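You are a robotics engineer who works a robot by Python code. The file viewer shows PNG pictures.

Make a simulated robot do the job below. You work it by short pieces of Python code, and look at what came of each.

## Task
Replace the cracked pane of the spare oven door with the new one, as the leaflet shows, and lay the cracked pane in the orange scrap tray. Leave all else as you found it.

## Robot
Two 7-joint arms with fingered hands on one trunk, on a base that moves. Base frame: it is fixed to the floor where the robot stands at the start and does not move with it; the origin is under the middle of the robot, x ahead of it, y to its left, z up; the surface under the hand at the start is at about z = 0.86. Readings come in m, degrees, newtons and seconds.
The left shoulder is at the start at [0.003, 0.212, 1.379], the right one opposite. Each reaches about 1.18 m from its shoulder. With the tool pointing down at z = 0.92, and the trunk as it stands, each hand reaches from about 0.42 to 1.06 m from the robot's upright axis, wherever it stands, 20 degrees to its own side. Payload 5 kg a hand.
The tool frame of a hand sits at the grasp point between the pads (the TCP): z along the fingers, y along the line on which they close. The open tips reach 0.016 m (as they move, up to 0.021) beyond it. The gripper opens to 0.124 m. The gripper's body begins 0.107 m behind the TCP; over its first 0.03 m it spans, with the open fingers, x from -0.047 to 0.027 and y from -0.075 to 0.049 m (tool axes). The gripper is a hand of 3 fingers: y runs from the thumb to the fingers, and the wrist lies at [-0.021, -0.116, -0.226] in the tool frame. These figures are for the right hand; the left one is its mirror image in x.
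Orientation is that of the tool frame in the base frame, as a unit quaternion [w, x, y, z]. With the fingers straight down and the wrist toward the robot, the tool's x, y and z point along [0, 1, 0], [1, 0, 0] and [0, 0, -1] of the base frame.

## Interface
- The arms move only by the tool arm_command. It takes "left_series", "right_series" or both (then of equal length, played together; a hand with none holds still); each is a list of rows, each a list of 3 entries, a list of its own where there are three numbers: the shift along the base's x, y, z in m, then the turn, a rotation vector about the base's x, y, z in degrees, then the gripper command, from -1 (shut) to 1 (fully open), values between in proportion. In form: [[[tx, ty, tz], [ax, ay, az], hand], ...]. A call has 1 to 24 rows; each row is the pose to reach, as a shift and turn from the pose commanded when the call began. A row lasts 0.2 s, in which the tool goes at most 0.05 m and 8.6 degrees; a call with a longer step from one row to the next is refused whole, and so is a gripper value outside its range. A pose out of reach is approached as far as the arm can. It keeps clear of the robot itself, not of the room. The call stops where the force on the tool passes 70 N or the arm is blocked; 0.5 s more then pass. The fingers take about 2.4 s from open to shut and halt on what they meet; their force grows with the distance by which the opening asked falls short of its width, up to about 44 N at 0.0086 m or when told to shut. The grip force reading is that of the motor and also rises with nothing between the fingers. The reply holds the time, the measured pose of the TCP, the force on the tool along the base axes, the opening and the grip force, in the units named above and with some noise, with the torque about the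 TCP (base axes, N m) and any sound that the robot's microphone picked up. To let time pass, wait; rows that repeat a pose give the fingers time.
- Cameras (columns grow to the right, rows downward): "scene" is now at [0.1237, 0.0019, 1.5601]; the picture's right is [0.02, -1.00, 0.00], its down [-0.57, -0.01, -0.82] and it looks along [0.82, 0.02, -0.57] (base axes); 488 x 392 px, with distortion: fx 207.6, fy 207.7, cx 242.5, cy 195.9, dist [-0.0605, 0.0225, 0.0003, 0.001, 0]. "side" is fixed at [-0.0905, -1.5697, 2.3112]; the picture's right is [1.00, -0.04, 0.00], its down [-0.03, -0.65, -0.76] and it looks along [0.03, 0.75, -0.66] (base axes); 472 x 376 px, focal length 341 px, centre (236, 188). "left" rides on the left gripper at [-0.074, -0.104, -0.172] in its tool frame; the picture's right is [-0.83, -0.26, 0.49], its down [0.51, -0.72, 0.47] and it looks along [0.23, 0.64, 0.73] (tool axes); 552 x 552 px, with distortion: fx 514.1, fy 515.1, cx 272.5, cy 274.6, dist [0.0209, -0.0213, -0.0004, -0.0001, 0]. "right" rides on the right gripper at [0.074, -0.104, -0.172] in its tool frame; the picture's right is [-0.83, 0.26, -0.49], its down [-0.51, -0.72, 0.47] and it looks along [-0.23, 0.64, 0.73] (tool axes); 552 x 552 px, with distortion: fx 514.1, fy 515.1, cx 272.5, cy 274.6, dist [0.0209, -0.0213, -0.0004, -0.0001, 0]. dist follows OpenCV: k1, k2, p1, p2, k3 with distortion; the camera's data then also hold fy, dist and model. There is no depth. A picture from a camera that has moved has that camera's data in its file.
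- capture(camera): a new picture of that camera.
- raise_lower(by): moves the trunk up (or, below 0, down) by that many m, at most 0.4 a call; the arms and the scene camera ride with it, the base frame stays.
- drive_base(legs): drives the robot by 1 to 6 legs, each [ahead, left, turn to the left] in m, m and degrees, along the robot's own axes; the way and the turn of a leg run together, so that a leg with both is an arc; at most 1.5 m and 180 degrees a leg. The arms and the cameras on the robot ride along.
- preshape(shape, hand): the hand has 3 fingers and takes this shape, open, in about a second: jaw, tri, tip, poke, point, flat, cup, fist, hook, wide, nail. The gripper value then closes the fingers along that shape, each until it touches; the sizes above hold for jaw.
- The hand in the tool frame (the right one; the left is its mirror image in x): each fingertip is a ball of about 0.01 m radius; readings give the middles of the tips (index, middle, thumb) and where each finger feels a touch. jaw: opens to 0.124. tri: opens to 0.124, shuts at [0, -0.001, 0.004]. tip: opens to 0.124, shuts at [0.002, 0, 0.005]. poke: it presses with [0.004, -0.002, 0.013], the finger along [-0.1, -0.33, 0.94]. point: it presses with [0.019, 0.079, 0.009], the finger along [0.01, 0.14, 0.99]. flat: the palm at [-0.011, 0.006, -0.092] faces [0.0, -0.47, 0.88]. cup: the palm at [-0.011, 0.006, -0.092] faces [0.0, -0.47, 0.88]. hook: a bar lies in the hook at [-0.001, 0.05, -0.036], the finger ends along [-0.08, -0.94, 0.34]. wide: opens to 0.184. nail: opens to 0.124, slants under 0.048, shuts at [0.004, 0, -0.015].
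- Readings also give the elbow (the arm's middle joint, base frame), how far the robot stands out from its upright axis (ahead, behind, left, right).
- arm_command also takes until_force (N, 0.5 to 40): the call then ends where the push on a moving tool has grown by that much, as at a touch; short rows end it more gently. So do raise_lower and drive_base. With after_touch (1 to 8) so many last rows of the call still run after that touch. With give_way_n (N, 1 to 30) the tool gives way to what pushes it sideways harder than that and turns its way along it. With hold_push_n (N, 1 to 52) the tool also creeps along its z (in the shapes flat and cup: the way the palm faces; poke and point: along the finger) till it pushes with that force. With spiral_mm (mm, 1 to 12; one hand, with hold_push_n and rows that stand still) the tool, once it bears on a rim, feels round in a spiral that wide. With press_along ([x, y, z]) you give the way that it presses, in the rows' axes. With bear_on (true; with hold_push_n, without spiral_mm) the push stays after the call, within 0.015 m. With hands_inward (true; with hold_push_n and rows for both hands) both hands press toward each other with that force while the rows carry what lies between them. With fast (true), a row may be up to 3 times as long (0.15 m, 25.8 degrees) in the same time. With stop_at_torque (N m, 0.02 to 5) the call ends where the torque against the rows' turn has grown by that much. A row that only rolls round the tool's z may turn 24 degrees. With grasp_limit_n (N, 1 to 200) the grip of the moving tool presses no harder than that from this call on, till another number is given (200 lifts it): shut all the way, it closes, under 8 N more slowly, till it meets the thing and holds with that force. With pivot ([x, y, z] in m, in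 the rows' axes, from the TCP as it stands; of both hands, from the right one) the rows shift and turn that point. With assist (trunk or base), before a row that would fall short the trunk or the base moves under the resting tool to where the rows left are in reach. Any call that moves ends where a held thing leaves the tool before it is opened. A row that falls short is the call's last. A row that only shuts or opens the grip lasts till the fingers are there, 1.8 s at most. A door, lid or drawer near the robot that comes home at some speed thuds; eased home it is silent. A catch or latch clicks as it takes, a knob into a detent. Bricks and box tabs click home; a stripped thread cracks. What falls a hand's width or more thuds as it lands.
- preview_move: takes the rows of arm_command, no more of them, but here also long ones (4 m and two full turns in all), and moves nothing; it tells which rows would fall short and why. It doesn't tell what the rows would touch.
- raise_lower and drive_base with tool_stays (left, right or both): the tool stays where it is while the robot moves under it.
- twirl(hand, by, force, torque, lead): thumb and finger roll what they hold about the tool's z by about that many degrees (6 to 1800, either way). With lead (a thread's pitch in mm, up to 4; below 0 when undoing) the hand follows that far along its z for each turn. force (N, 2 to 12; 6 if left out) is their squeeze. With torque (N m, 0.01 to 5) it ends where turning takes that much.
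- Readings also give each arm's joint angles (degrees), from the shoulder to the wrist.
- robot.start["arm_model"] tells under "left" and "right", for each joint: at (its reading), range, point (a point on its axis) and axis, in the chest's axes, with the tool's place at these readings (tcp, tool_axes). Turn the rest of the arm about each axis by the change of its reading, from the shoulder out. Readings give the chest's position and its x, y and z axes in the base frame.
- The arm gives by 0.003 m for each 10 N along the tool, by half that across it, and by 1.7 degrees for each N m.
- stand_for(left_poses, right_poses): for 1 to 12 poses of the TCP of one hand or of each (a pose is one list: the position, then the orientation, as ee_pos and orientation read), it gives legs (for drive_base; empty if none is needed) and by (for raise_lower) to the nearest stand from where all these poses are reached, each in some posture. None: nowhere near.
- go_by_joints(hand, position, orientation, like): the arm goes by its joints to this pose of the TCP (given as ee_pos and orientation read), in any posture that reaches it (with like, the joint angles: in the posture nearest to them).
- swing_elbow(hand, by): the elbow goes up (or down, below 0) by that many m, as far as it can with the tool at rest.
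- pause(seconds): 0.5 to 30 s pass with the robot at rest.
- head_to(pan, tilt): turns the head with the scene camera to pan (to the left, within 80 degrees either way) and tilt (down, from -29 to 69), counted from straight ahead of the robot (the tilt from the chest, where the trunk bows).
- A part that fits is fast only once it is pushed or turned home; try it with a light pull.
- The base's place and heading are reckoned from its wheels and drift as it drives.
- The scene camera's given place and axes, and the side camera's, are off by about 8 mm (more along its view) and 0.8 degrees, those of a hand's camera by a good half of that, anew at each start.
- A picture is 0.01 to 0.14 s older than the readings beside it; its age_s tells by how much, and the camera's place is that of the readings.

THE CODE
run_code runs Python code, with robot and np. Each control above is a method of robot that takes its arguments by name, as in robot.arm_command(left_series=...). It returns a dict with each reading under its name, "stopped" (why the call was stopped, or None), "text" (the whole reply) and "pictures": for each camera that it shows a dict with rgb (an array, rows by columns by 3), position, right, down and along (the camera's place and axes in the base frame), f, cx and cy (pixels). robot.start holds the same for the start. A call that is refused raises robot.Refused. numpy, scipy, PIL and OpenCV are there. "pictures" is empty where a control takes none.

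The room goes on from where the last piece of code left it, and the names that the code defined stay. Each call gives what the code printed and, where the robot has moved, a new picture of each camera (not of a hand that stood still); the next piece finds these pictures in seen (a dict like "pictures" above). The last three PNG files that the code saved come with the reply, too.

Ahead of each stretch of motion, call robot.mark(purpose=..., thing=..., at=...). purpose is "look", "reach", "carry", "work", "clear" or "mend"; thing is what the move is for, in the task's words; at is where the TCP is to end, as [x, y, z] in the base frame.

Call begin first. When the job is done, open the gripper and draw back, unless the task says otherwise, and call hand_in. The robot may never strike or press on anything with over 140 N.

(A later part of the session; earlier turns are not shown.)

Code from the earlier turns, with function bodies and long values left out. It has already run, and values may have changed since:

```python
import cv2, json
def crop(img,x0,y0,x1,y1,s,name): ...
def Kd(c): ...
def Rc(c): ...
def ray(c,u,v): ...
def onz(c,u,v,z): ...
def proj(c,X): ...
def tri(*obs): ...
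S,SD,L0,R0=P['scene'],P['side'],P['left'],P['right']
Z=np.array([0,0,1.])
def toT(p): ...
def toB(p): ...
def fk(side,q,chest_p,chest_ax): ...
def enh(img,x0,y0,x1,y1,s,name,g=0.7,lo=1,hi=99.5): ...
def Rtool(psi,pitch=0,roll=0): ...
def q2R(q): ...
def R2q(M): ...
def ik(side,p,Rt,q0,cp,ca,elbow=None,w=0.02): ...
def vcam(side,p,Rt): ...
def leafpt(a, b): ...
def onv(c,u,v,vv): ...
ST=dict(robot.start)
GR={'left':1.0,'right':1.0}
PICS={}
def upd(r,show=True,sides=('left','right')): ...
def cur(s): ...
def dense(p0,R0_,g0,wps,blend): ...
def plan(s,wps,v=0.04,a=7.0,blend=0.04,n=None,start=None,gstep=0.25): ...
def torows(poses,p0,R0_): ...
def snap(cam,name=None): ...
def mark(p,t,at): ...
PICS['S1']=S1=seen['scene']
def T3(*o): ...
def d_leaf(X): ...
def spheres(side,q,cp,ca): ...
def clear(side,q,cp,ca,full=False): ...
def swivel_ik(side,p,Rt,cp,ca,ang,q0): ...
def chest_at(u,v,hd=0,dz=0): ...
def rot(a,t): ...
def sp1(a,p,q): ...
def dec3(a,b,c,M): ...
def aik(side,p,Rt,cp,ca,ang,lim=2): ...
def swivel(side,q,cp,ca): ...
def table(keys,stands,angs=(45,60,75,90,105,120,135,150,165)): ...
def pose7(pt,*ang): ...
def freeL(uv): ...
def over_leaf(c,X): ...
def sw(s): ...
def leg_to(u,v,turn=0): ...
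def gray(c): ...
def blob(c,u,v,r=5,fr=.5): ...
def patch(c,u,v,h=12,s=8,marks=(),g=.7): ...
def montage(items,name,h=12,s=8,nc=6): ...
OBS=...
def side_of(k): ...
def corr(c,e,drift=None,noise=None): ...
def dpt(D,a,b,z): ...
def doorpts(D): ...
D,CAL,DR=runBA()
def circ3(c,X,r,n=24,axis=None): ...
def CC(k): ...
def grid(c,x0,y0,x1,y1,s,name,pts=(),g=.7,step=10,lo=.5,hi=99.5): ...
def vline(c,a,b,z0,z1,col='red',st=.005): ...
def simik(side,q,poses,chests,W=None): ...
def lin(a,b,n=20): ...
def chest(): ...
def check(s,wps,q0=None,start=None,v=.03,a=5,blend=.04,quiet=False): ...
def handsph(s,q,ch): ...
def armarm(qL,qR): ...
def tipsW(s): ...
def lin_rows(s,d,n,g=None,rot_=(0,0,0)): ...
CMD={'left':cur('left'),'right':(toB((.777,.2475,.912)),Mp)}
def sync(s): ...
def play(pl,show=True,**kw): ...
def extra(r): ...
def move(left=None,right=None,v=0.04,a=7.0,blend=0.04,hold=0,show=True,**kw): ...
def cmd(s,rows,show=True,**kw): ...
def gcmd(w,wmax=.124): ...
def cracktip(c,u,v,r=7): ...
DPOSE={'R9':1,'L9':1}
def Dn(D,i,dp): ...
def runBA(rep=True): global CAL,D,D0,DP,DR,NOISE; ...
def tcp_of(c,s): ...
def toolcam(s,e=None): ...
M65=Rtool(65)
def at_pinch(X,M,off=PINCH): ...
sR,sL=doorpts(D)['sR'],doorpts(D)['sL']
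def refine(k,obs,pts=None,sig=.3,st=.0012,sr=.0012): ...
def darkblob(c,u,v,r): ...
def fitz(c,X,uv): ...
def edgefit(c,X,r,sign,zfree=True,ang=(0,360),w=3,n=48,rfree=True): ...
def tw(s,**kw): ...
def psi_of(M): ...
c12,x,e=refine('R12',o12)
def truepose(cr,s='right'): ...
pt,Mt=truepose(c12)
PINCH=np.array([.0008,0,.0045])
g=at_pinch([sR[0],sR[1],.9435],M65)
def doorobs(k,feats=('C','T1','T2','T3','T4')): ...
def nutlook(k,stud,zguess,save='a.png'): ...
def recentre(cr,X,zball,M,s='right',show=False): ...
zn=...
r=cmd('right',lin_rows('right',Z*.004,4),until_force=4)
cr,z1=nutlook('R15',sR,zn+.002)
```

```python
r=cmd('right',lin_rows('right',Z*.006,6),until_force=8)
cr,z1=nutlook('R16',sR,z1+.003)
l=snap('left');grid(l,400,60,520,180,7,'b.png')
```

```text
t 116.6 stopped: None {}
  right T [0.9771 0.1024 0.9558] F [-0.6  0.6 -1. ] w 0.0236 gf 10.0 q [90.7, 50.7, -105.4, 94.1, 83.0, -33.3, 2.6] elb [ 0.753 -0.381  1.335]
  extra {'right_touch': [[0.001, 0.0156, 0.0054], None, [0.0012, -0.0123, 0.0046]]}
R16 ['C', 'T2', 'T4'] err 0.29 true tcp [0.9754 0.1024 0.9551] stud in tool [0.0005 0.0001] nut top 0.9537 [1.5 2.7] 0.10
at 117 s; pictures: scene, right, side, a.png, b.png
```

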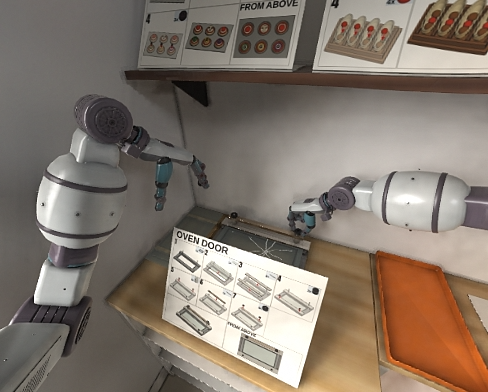

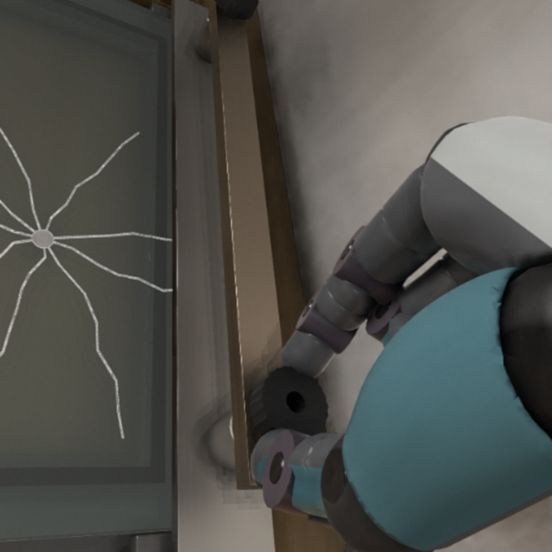

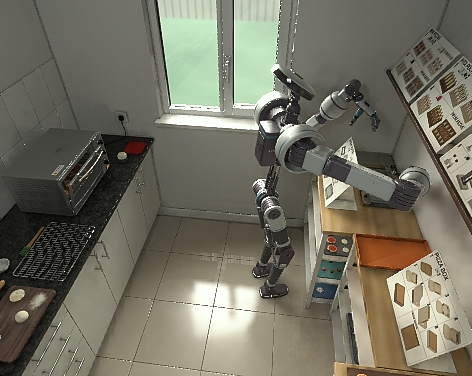

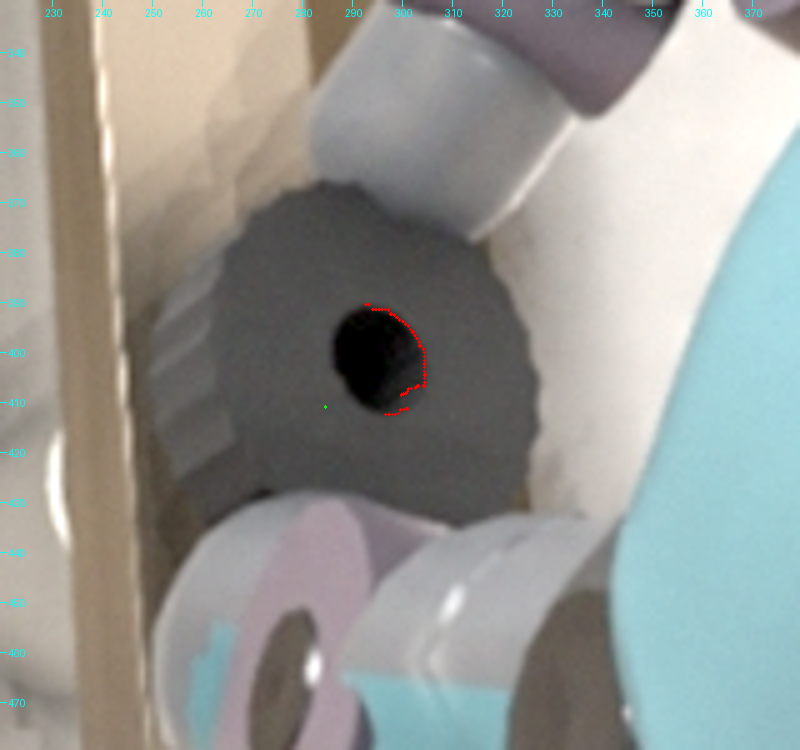

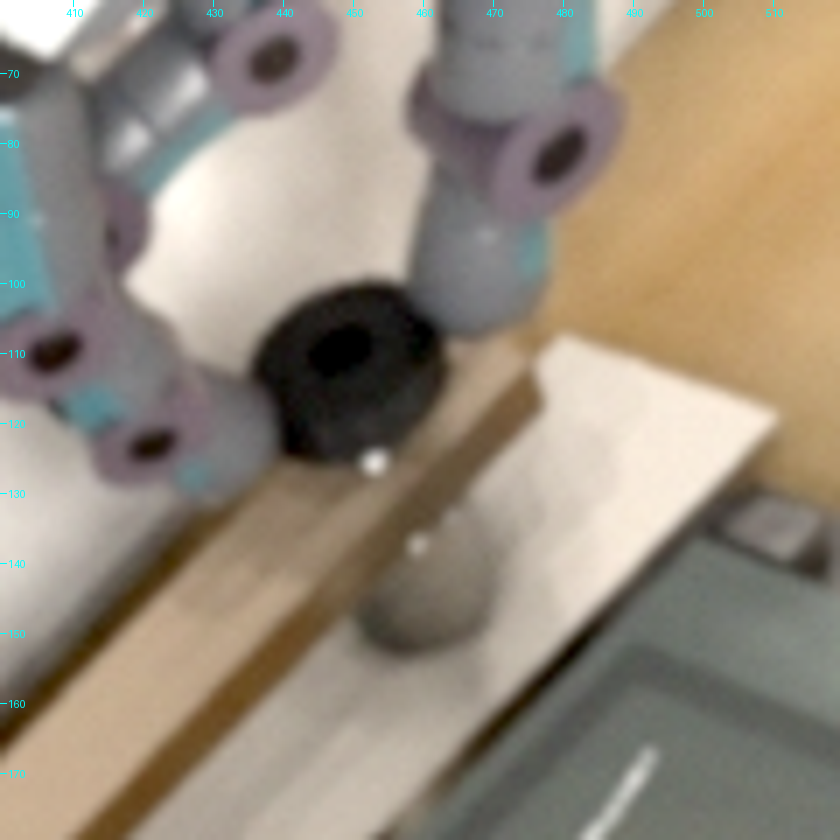

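```python
ZT=.8635
pt,Mt=truepose(cr);CMD['right']=(pt,M65);NUT_BELOW=pt[2]-(z1-.0134);print(NUT_BELOW)
SPOT={'nutR':(.988,-.15),'nutL':(.988,-.07),'spR':(.94,-.15),'spL':(.94,-.07)}
def spot(n,z,M=M65): return toB((*SPOT[n],z))-M@np.array([PINCH[0],PINCH[1],0])
g=spot('nutR',ZT+NUT_BELOW)
wp=[(pt+Z*.035,M65),(np.r_[g[:2],.975],M65),(g+Z*.008,M65)]
check('right',wp);mark('carry','nut',g)
move(right=[(pt+Z*.012,M65)],v=.006,show=False)
move(right=wp,v=.035,blend=.03)
r=cmd('right',lin_rows('right',-Z*.014,7),until_force=2.5)
c=PICS['R17']=snap('right');grid(c,220,330,380,480,5,'a.png')
```

```text
0.014849748823288933
check right {'leaf': (0.161, 'cam'), 'rear': (0.015, 'palm'), 'left': (0.486, 'palm'), 'shelf': (0.088, 'upper')} margin [77.0, 74.0, 42.0, 46.0, 55.0, 79.0, 133.0] swivel 108 q [82.0, 70.0, -104.0, 90.0, 109.0, -30.0, -39.0]
t 120.3 stopped: None {}
  right T [ 0.9875 -0.1525  0.8871] F [-0.5  0.  -0.8] w 0.0236 gf 10.4 q [81.6, 70.1, -103.0, 90.5, 109.4, -30.2, -39.0] elb [ 0.657 -0.514  1.318]
  extra {'right_touch': [[0.0018, 0.016, 0.0054], None, [0.0015, -0.0137, 0.004]]}
t 122.3 stopped: stopped in row 7 (right hand): the force on the tool changed by as much as was asked; the commanded pose now lies on the row's line, as far along as the tool got {}
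  right T [ 0.9893 -0.152   0.8754] F [0.7 0.5 0.7] w 0.0237 gf 9.5 q [80.3, 69.5, -102.5, 89.7, 110.0, -29.5, -40.1] elb [ 0.659 -0.511  1.314]
  extra {'right_touch': [[0.0012, 0.016, 0.0064], None, [0.0011, -0.0125, 0.0035]]}
at 122 s; pictures: scene, right, side, a.png
```

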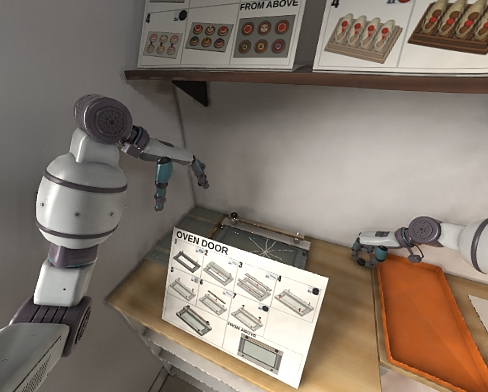

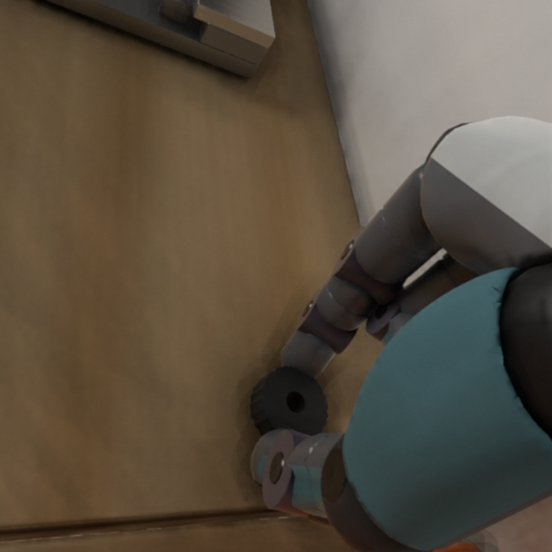

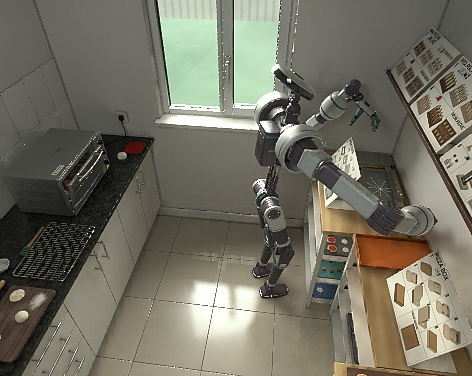

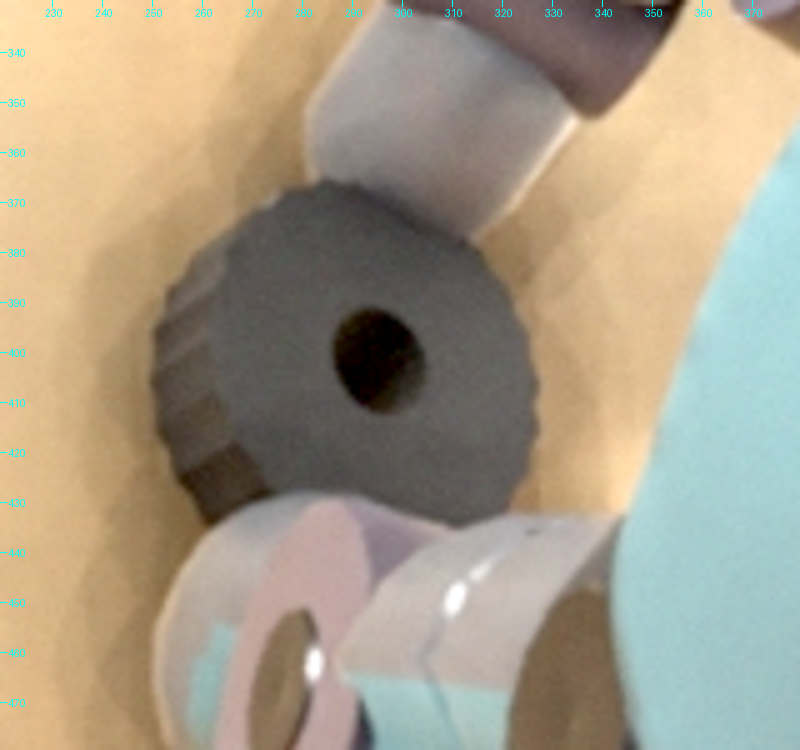

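```python
ZT=.8607;PUT={'nutR':cur('right')}
mark('clear','nut',cur('right')[0]+Z*.03)
cmd('right',[[[0,0,0],[0,0,0],gcmd(.04)]]*2,show=False)
PICS['R18']=snap('right')
p0=CMD['right'][0];g=at_pinch([sL[0],sL[1],D['zh']+.0118],M65)
wp=[(p0+Z*.05,M65),(toB((.965,.03,.99)),M65),(g+Z*.045,M65),(g+Z*.02,M65)]
q,_=check('right',wp);print(armarm(ST['left_joint angles'],q))
mark('reach','nut',g);move(right=wp,blend=.04)
c=PICS['R19']=snap('right');c=CC('R19');grid(c,0,0,552,552,2,'a.png',[(*x,'lime') for x in proj(c,list(doorpts(D).values()))],step=20)
```

```text
check right {'leaf': (0.15, 'fore'), 'rear': (0.014, 'wrist'), 'left': (0.206, 'palm'), 'shelf': (0.071, 'upper')} margin [77.0, 43.0, 42.0, 44.0, 55.0, 76.0, 133.0] swivel 99 q [90.0, 20.0, -103.0, 70.0, 81.0, -37.0, 12.0]
(0.081, 'finger', 'cam')
t 127.9 stopped: None {}
  right T [0.9818 0.3814 0.9706] F [-0.2  0.5  0.1] w 0.0403 gf 0.2 q [89.9, 19.9, -101.9, 69.8, 80.7, -37.9, 12.7] elb [ 0.79  -0.127  1.314]
at 128 s; pictures: scene, right, side, a.png
```

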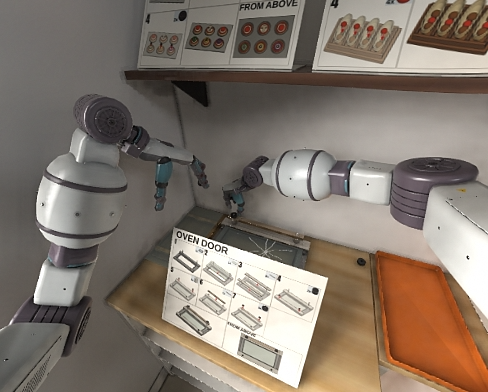

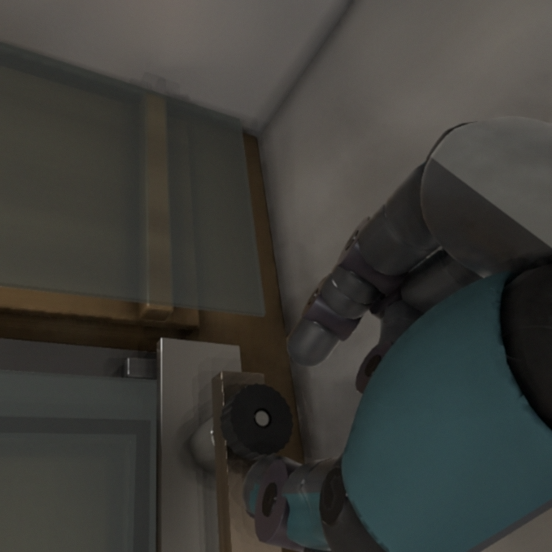

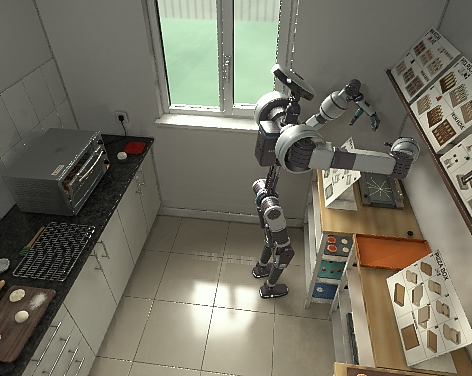

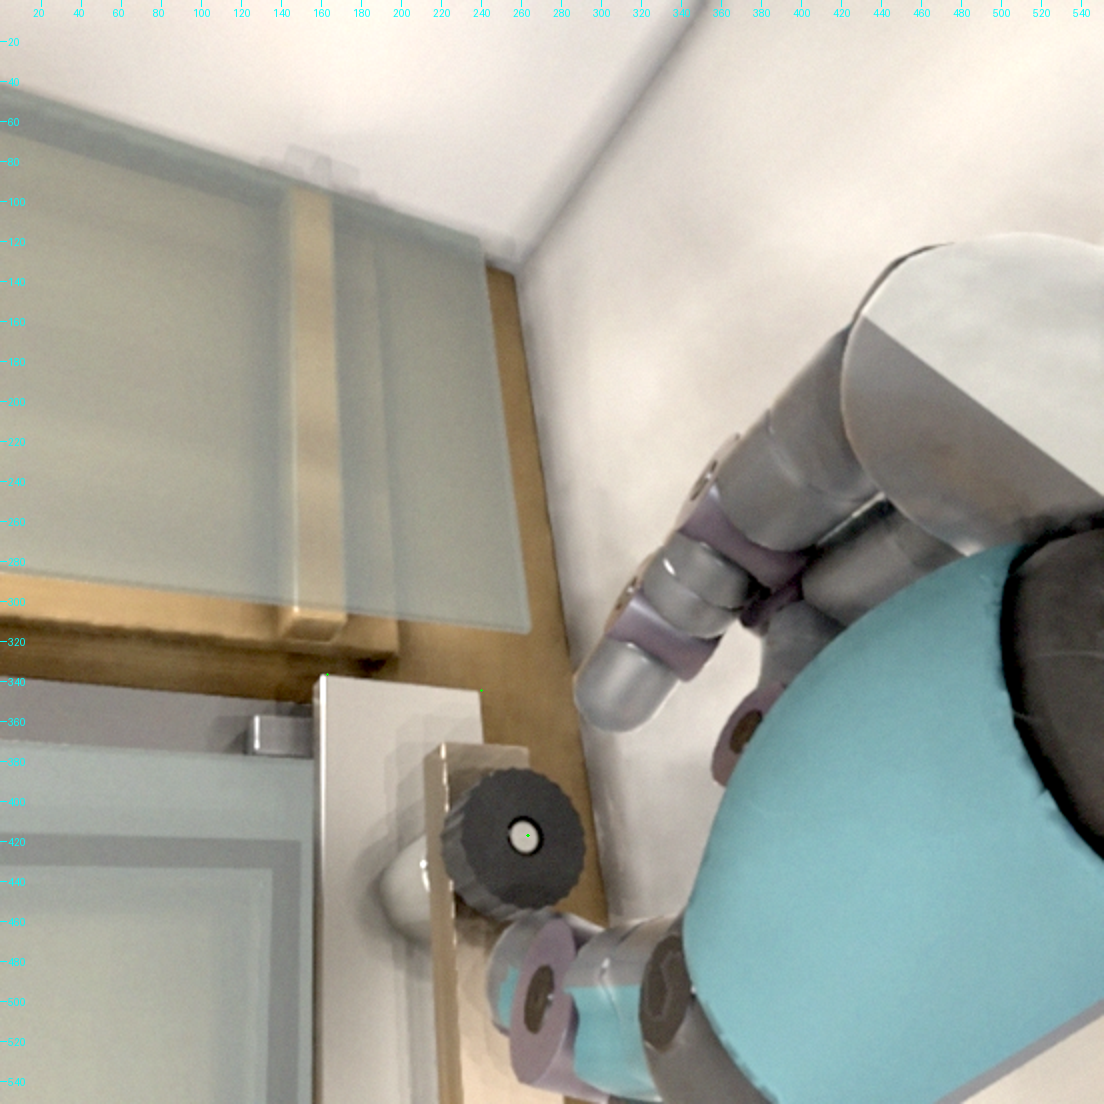

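```python
c=PICS['R19'];OBS['R19']=dict(sL=blob(c,262,417.5,r=12),rLf=(161.3,337.3),rLb=(239.6,345.5));DPOSE['R19']=1
montage([(n,c,*uv) for n,uv in OBS['R19'].items()]+[('pl',c,241,118.5),('pr',c,264,316.5),('tab',c,257.5,137)],'a.png',h=10,s=9)
cr,x,e=refine('R19',OBS['R19']);print(x,e);C19=cr
print('new pane far corners',T3((cr,264,316.5),(CC('R4'),150,54.5),(CC('L4'),240,342.5)),T3((cr,241,118.5),(CC('L0'),220,149)))
print([toT(onz(cr,*uv,.887)) for uv in[(264,316.5),(241,118.5),(0,39.5),(0,285)]],'table corner',toT(onz(cr,257.5,137,ZT)))
pt,Mt=truepose(cr);CMD['right']=(pt,M65);g=at_pinch([sL[0],sL[1],D['zh']+.0116],M65,PINCH)
mark('reach','nut',g);move(right=[(g,M65,gcmd(.036))],v=.012)
mark('work','nut',g);r=tw('right',by=-720);GR['right']=gcmd(ST['right_grip_width']+.003)
c=PICS['R20']=snap('right');grid(CC('R20'),120,300,380,480,4,'b.png',[(*x,'lime') for x in proj(CC('R20'),list(doorpts(D).values()))])
```

```text
[ 0.001  -0.      0.      0.0005  0.0001  0.0003] 0.5525289385933831
new pane far corners (array([1.0214, 0.4588, 0.8878]), [0.0008, 0.0006, 0.0008]) (array([1.0242, 0.6305, 0.882 ]), [0.0018, 0.0018])
[array([1.0215, 0.4599, 0.887 ]), array([1.0227, 0.627 , 0.887 ]), array([0.8578, 0.6285, 0.887 ]), array([0.8775, 0.4602, 0.887 ])] table corner [1.0526 0.6425 0.8607]
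t 129.0 stopped: None {}
  right T [0.9804 0.3836 0.9456] F [ 0.8 -0.4 -1.2] w 0.0361 gf 0.0 q [88.2, 19.3, -101.9, 68.7, 79.4, -36.7, 12.8] elb [ 0.788 -0.123  1.304]
t 155.6 stopped: None {}
  right T [0.9794 0.3839 0.9465] F [ 0.6 -0.2 -0.1] w 0.0264 gf 0.0 q [88.2, 19.3, -101.9, 68.7, 79.4, -36.8, 12.9] elb [ 0.788 -0.123  1.304]
  extra {'left_mean force': [0.1, 0.17, 0.04], 'right_mean force': [0.85, 0.94, 1.72], 'fingers rolled': -475.0, 'strokes': 12}
  tips [[0.0096, 0.0232, 0.0047], [-0.0129, -0.0043, -0.0621], [-0.0089, -0.0268, 0.0039]]
at 156 s; pictures: scene, right, side, a.png, b.png
```

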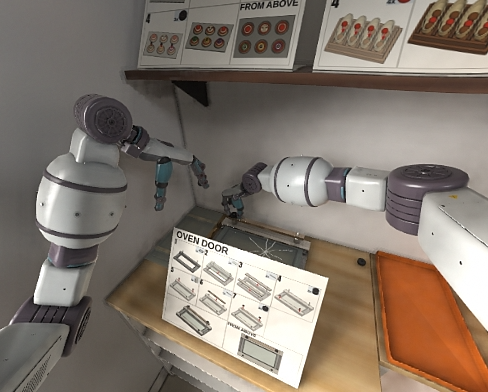

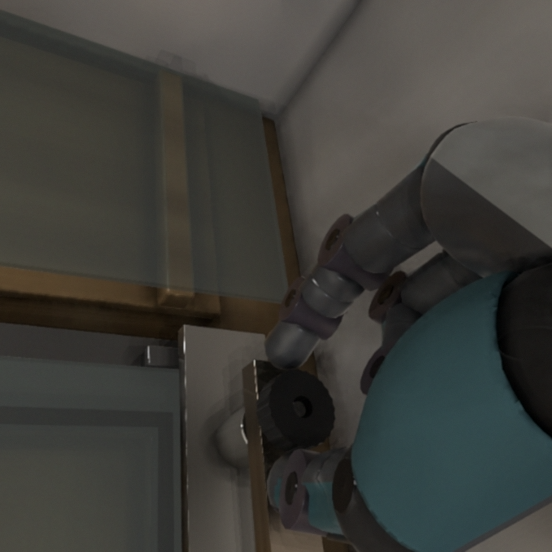

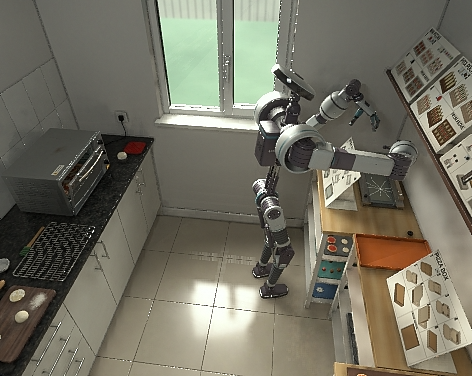

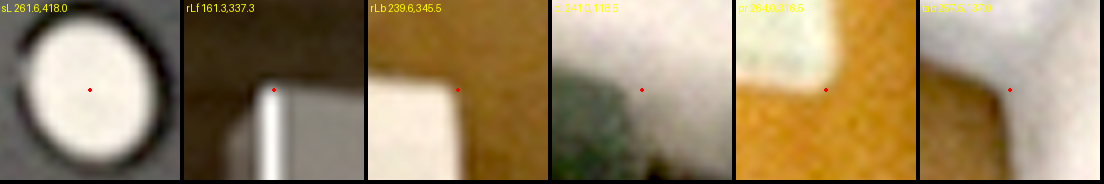

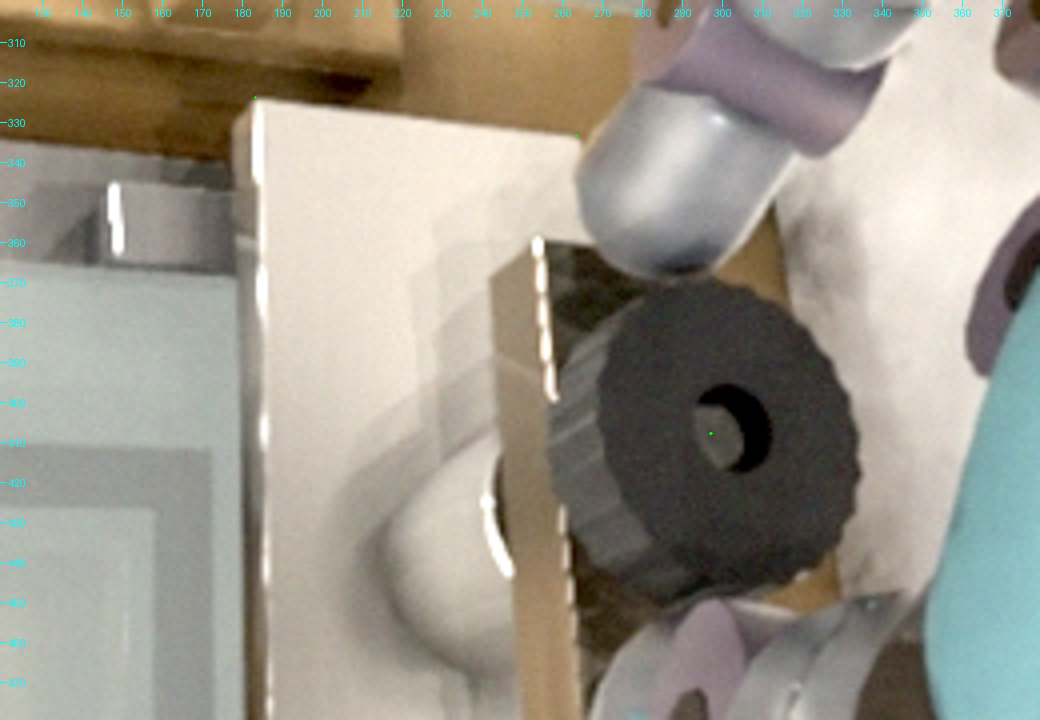

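```python
def subcorner(c,uv,w=3):
    g=gray(c).astype(np.float32);p=np.array([[uv]],np.float32)
    return tuple(cv2.cornerSubPix(g,p,(w,w),(-1,-1),(3,30,.01))[0,0].astype(float))
cr,x,e=refine('R20',dict(rLf=(183.3,324.2),sL=(298,408.5)));print(x,e)
X,r_,e2,E=edgefit(cr,[sL[0],sL[1],.947],.0042,+1,ang=(-90,100),w=4,rfree=False);print(fitz(cr,sL,proj(cr,X)[0]))
mark('work','nut',cur('right')[0]+Z*.002)
print(toT(recentre(cr,sL,.9435,M65)))
r=tw('right',by=-340);GR['right']=gcmd(ST['right_grip_width']+.003)
r=cmd('right',[[[0,0,0],[0,0,0],-1]]*3,grasp_limit_n=10);print(r['right_fingertips'])
r=cmd('right',lin_rows('right',Z*.007,7),until_force=7)
c=PICS['R21']=snap('right');grid(CC('R21'),120,300,380,480,4,'b.png',[(*x,'lime') for x in proj(CC('R21'),list(doorpts(D).values()))])
```

```text
[ 0.0003  0.0003 -0.0008  0.0002 -0.0002 -0.0003] 0.15271239944016202
(np.float64(0.9477971521419479), array([-0.2929, -0.5397]))
[ 0.0012 -0.0014  0.0013]
t 176.9 stopped: None {}
  right T [0.9813 0.383  0.9478] F [0.5 0.6 0.3] w 0.0326 gf 0.1 q [88.2, 19.4, -101.8, 68.7, 79.6, -36.8, 12.6] elb [ 0.79  -0.124  1.301]
  extra {'left_mean force': [-0.2, -0.11, 0.13], 'right_mean force': [0.78, 0.81, 0.31], 'fingers rolled': -338.0, 'strokes': 9}
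  tips [[0.0047, 0.0262, 0.0046], [-0.0118, -0.0039, -0.062], [-0.0032, -0.0281, 0.0026]]
t 178.6 stopped: None {}
  right T [0.9814 0.3833 0.9477] F [ 0.5  0.5 -0.7] w 0.0245 gf 10.2 q [88.2, 19.4, -101.8, 68.6, 79.6, -36.8, 12.6] elb [ 0.79  -0.124  1.301]
  extra {'left_mean force': [0.03, 0.1, -0.18], 'right_mean force': [0.2, 0.28, -0.18], 'right_touch': [[0.0011, 0.0149, 0.0046], None, [0.0012, -0.0151, 0.003]]}
[[0.0018, 0.0207, 0.0049], [-0.0121, -0.0051, -0.0694], [0.0001, -0.0231, 0.0032]]
t 180.2 stopped: None {}
  right T [0.9809 0.3829 0.9526] F [ 0.5 -0.  -0.1] w 0.0244 gf 10.3 q [88.5, 19.6, -101.6, 69.2, 79.5, -37.2, 12.8] elb [ 0.79  -0.126  1.306]
  extra {'right_touch': [[0.0008, 0.0138, 0.0052], None, [0.001, -0.0142, 0.0034]]}
at 180 s; pictures: scene, right, side, b.png
```

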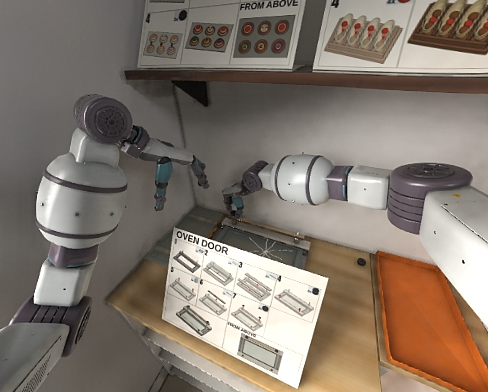

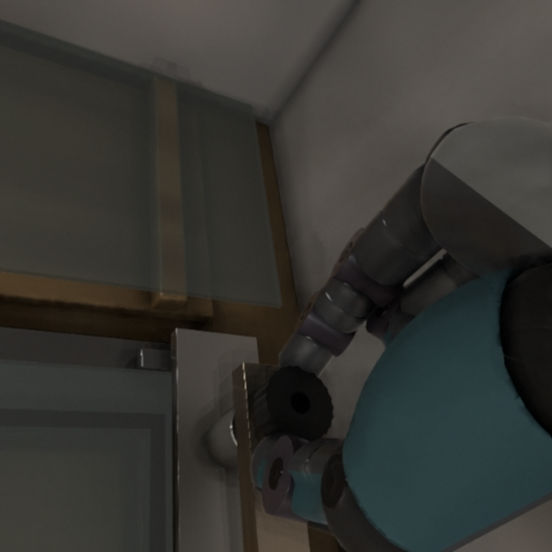

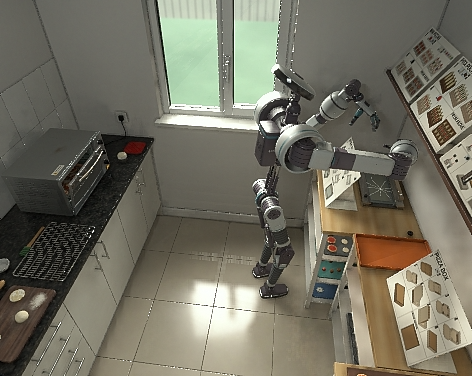

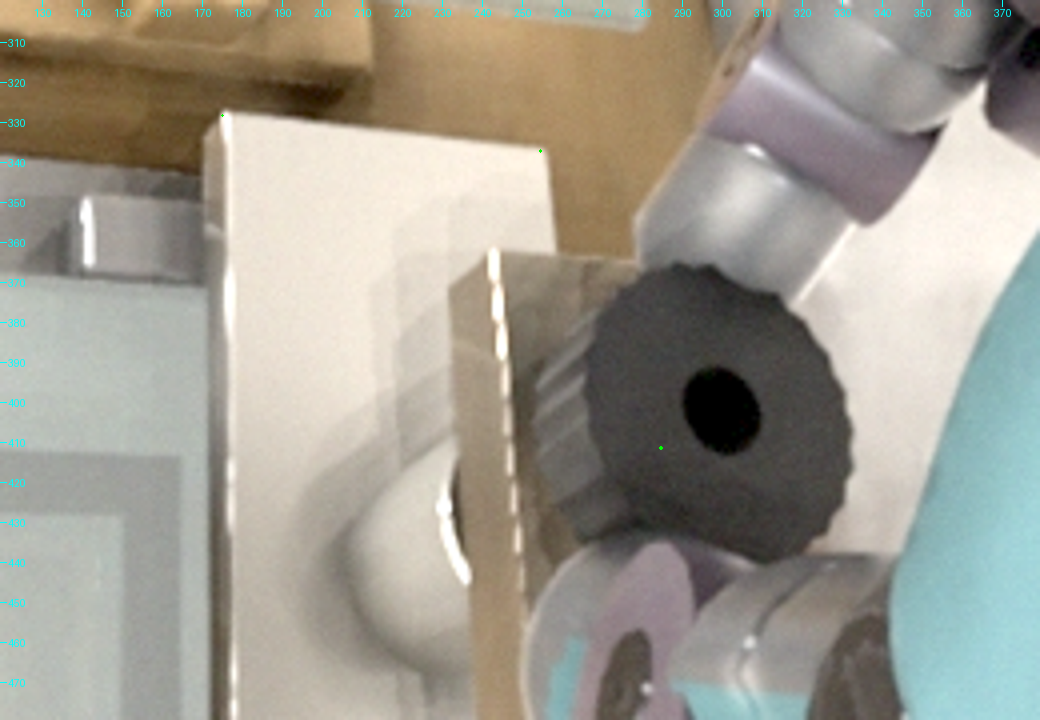

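```python
def putdown(name,thing,wp,zg,M=M65,open_w=.04,f=2.5,over=.004,v=.04):
    g=wp[-1][0].copy();g[2]=zg
    check('right',wp);mark('carry',thing,g);move(right=wp,v=v,blend=.035)
    d=wp[-1][0][2]-zg+over
    r=cmd('right',lin_rows('right',-Z*d,max(2,int(d/.002))),until_force=f)
    PUT[name]=cur('right');PICS['Rput_'+name]=snap('right')
    if not r['stopped']: print('NO TOUCH');return r
    mark('clear',thing,g+Z*.03)
    cmd('right',[[[0,0,0],[0,0,0],gcmd(open_w)]]*2,show=False);PICS['Rrel_'+name]=snap('right');return r
p0=CMD['right'][0];g=spot('nutL',.8755)
mark('carry','nut',g);move(right=[(p0+Z*.011,M65)],v=.007,show=False)
r=putdown('nutL','nut',[(p0+Z*.04,M65),(toB((.965,.05,.99)),M65),(np.r_[g[:2],.95],M65),(g+Z*.006,M65)],.8755)
montage([(k,PICS[k],295,400) for k in('R17','R18','Rput_nutL','Rrel_nutL')],'a.png',h=60,s=2.5,nc=4)
```

```text
check right {'leaf': (0.152, 'cam'), 'rear': (0.014, 'wrist'), 'left': (0.206, 'palm'), 'shelf': (0.073, 'upper')} margin [77.0, 43.0, 42.0, 45.0, 65.0, 76.0, 147.0] swivel 106 q [83.0, 63.0, -105.0, 91.0, 99.0, -28.0, -25.0]
t 184.6 stopped: None {}
  right T [ 0.9866 -0.0673  0.8795] F [-0.9  0.4 -0.3] w 0.0239 gf 9.9 q [82.8, 63.3, -104.8, 91.4, 98.1, -27.4, -23.7] elb [ 0.691 -0.472  1.311]
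  extra {'right_touch': [[0.0005, 0.0144, 0.0047], None, [0.0007, -0.0149, 0.0034]]}
t 185.9 stopped: stopped in row 4 (right hand): the force on the tool changed by as much as was asked; the commanded pose now lies on the row's line, as far along as the tool got {}
  right T [ 0.9877 -0.0677  0.8773] F [-0.4  0.4  0.2] w 0.0239 gf 9.9 q [82.3, 63.1, -104.5, 91.1, 98.2, -27.2, -24.0] elb [ 0.692 -0.471  1.307]
  extra {'right_touch': [[0.0025, 0.0149, 0.0063], None, [0.0009, -0.0151, 0.0043]]}
at 188 s; pictures: scene, right, side, a.png
```

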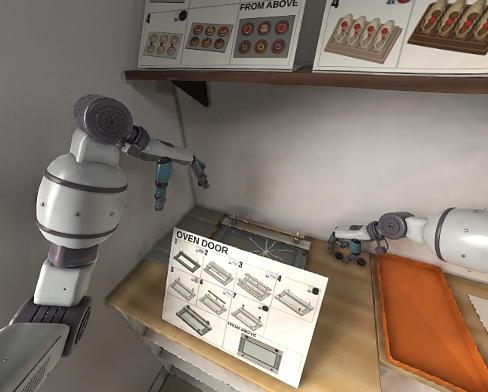

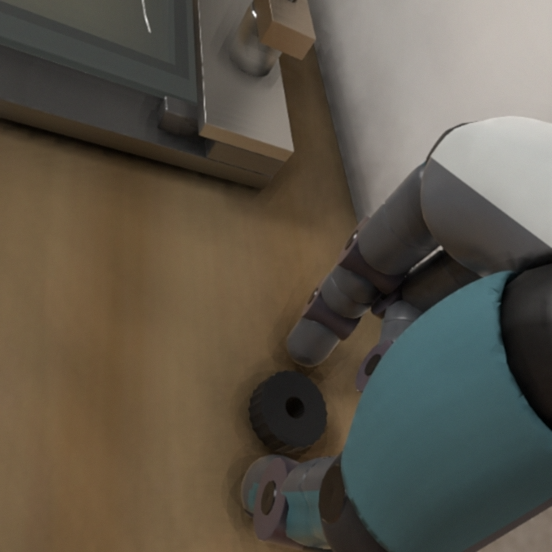

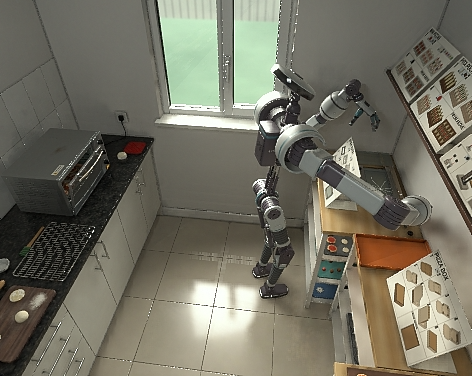

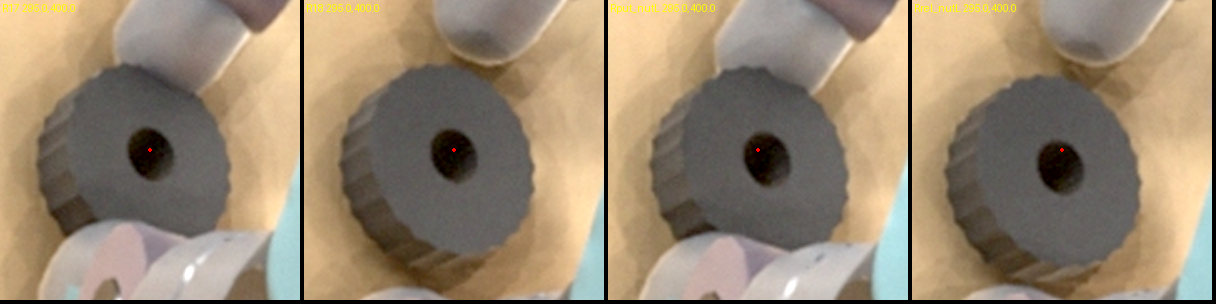

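```python
c=CC('Rrel_nutL');zs=D['zstrip'];hl=D['hl']
pts=vline(c,D['ub'],-hl,zs-.03,zs)+vline(c,D['ub']-.045,-hl,zs-.03,zs)+vline(c,D['ub']-.0375,-hl,zs-.03,zs,'lime')+[(*x,'yellow') for x in proj(c,list(doorpts(D).values()))]
grid(c,130,0,330,200,6,'a.png',pts)
print('foot rear edge',[toT(onz(CC('R6'),*uv,ZT+.003)) for uv in[(0,500),(60,533)]],toT(onz(S1,236,242.5,ZT+.003)),toT(onz(S1,225,282,ZT+.003)))
grid(CC('R6'),0,400,250,552,4,'b.png')
print('table right edge',[toT(onz(CC('R17'),*uv,ZT)) for uv in[(0,528),(240,511)]],[toT(onz(CC('R1'),*uv,ZT)) for uv in[(93,550),(282.5,251.5)]])
print('tray left rim',[toT(onz(CC('R1'),*uv,ZT+.02)) for uv in[(132,550),(297,272)]])
```

```text
foot rear edge [array([0.7438, 0.3236, 0.8637]), array([0.7412, 0.2961, 0.8637])] [ 0.7436 -0.0003  0.8637] [ 0.5452 -0.0015  0.8637]
table right edge [array([ 0.891 , -0.1859,  0.8607]), array([ 0.9671, -0.1862,  0.8607])] [array([ 0.7292, -0.187 ,  0.8607]), array([ 1.0557, -0.1851,  0.8607])]
tray left rim [array([ 0.7381, -0.2055,  0.8807]), array([ 1.0261, -0.2063,  0.8807])]
at 188 s; pictures: a.png, b.png
```

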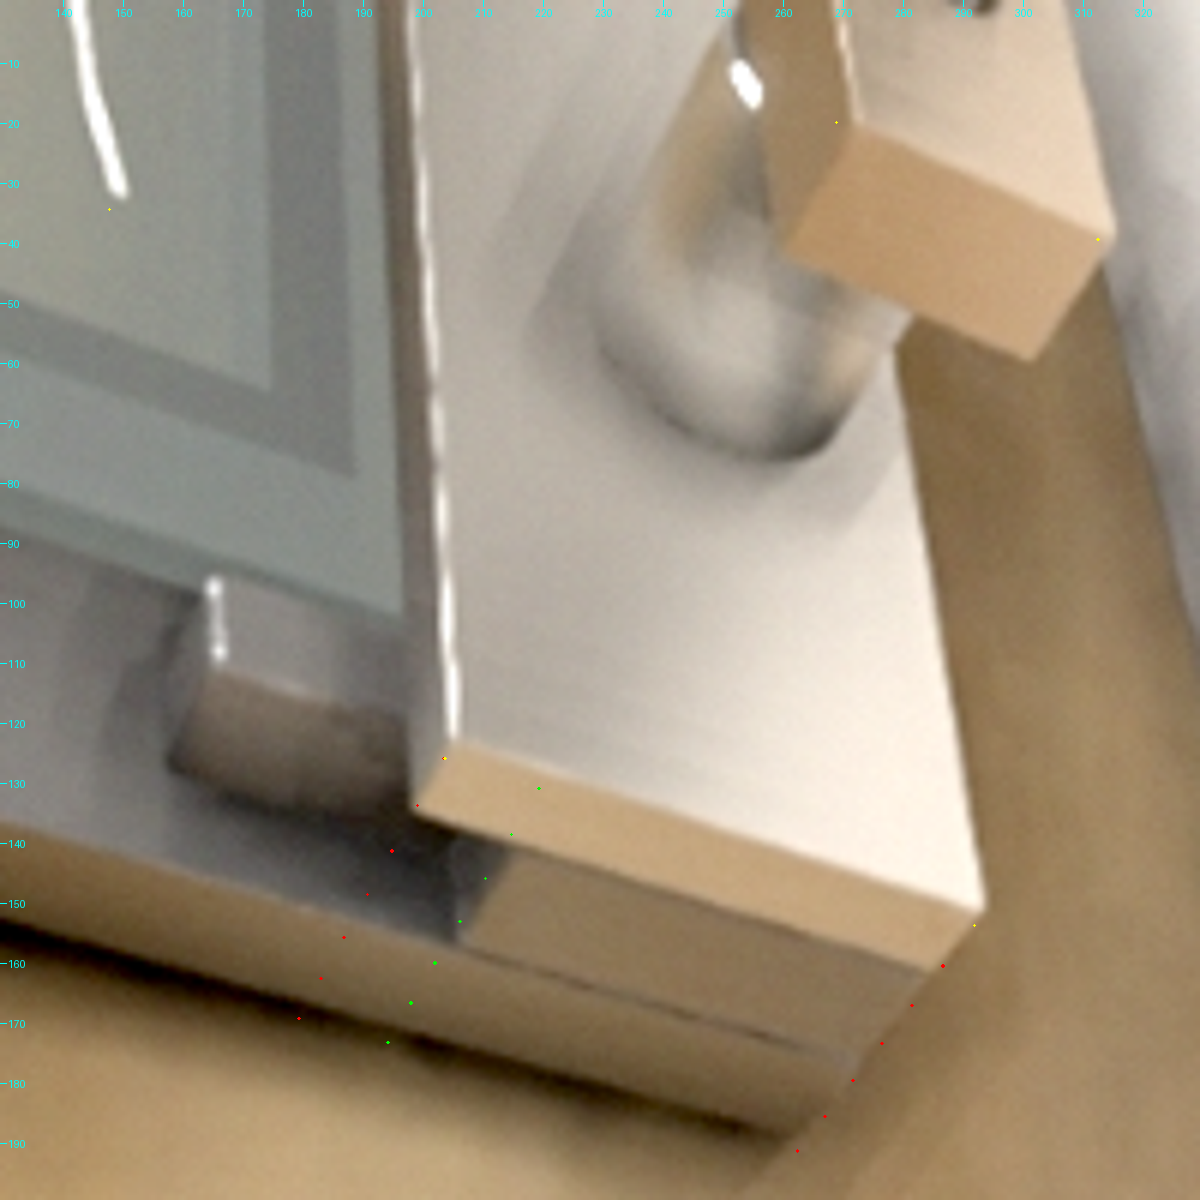

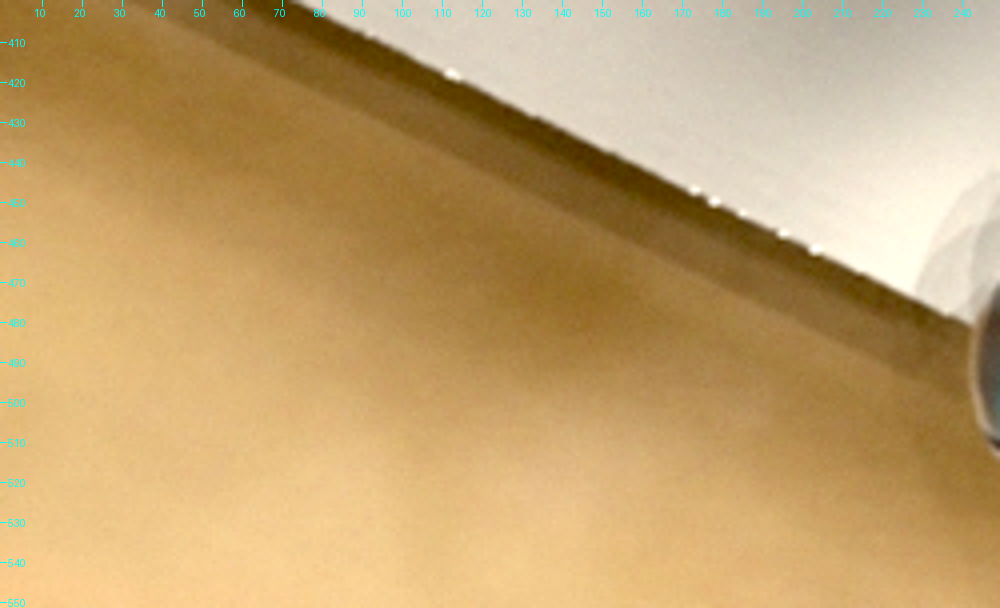

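```python
print('foot',toT(onz(SD,357.5,210.8,ZT))-toT(onz(SD,370,206.3,ZT))+np.array([.7945,.0495,0]))
YAW=np.degrees(D['yaw']);M0=Rtool(YAW)
JAW=np.array([-.002,0,.0045])
gH=dpt(D,0,0,D['zh']-.006)-M0@JAW
p0=CMD['right'][0];ph=toB((.92,.20,1.0))
wp=[(p0+Z*.06,M65),(toB((.94,.06,1.0)),Rtool(40)),(ph,Rtool(8))]
q,e=check('right',wp);check('right',[(gH+Z*.035,M0),(gH,M0)],q0=q,start=e)
mark('reach','handle',gH);move(right=wp)
upd(robot.preshape(shape='jaw',hand='right'),show=False);GR['right']=1
move(right=[(gH+Z*.05+toB((-.02,-.01,0)),M0,gcmd(.05)),(gH+Z*.028,M0,gcmd(.04))],v=.015,blend=.01,hold=1)
c=PICS['R22']=snap('right');c=CC('R22');grid(c,0,0,552,552,2,'a.png',[(*x,'lime') for x in proj(c,list(doorpts(D).values()))],step=20);print(ST['right_fingertips'])
```

```text
foot [ 0.7133 -0.0005  0.    ]
check right {'leaf': (0.066, 'wrist'), 'rear': (0.016, 'palm'), 'left': (0.358, 'cam'), 'shelf': (0.093, 'upper')} margin [78.0, 60.0, 40.0, 34.0, 66.0, 38.0, 80.0] swivel 94 q [89.0, 37.0, -98.0, 105.0, 42.0, -77.0, 92.0]
check right {'leaf': (0.071, 'wrist'), 'rear': (0.017, 'palm'), 'left': (0.297, 'cam'), 'shelf': (0.1, 'upper')} margin [82.0, 50.0, 48.0, 41.0, 122.0, 37.0, 76.0] swivel 93 q [84.0, 27.0, -99.0, 88.0, 41.0, -75.0, 96.0]
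t 190.2 stopped: None {}
  right T [0.9196 0.2002 1.0006] F [-0.2 -0.1  0.1] w 0.0401 gf 0.0 q [86.9, 37.0, -96.2, 104.9, 41.9, -78.6, 90.3] elb [ 0.781 -0.273  1.308]
t 193.4 stopped: None {}
  right T [0.9747 0.2427 0.9586] F [ 0.1 -0.8 -0.7] w 0.0387 gf 0.1 q [84.7, 28.7, -96.2, 89.9, 41.5, -77.7, 93.8] elb [ 0.786 -0.204  1.283]
[[0.0078, 0.0291, 0.0047], [-0.015, 0.0293, 0.0054], [-0.0003, -0.0306, 0.0046]]
at 193 s; pictures: scene, right, side, a.png
```

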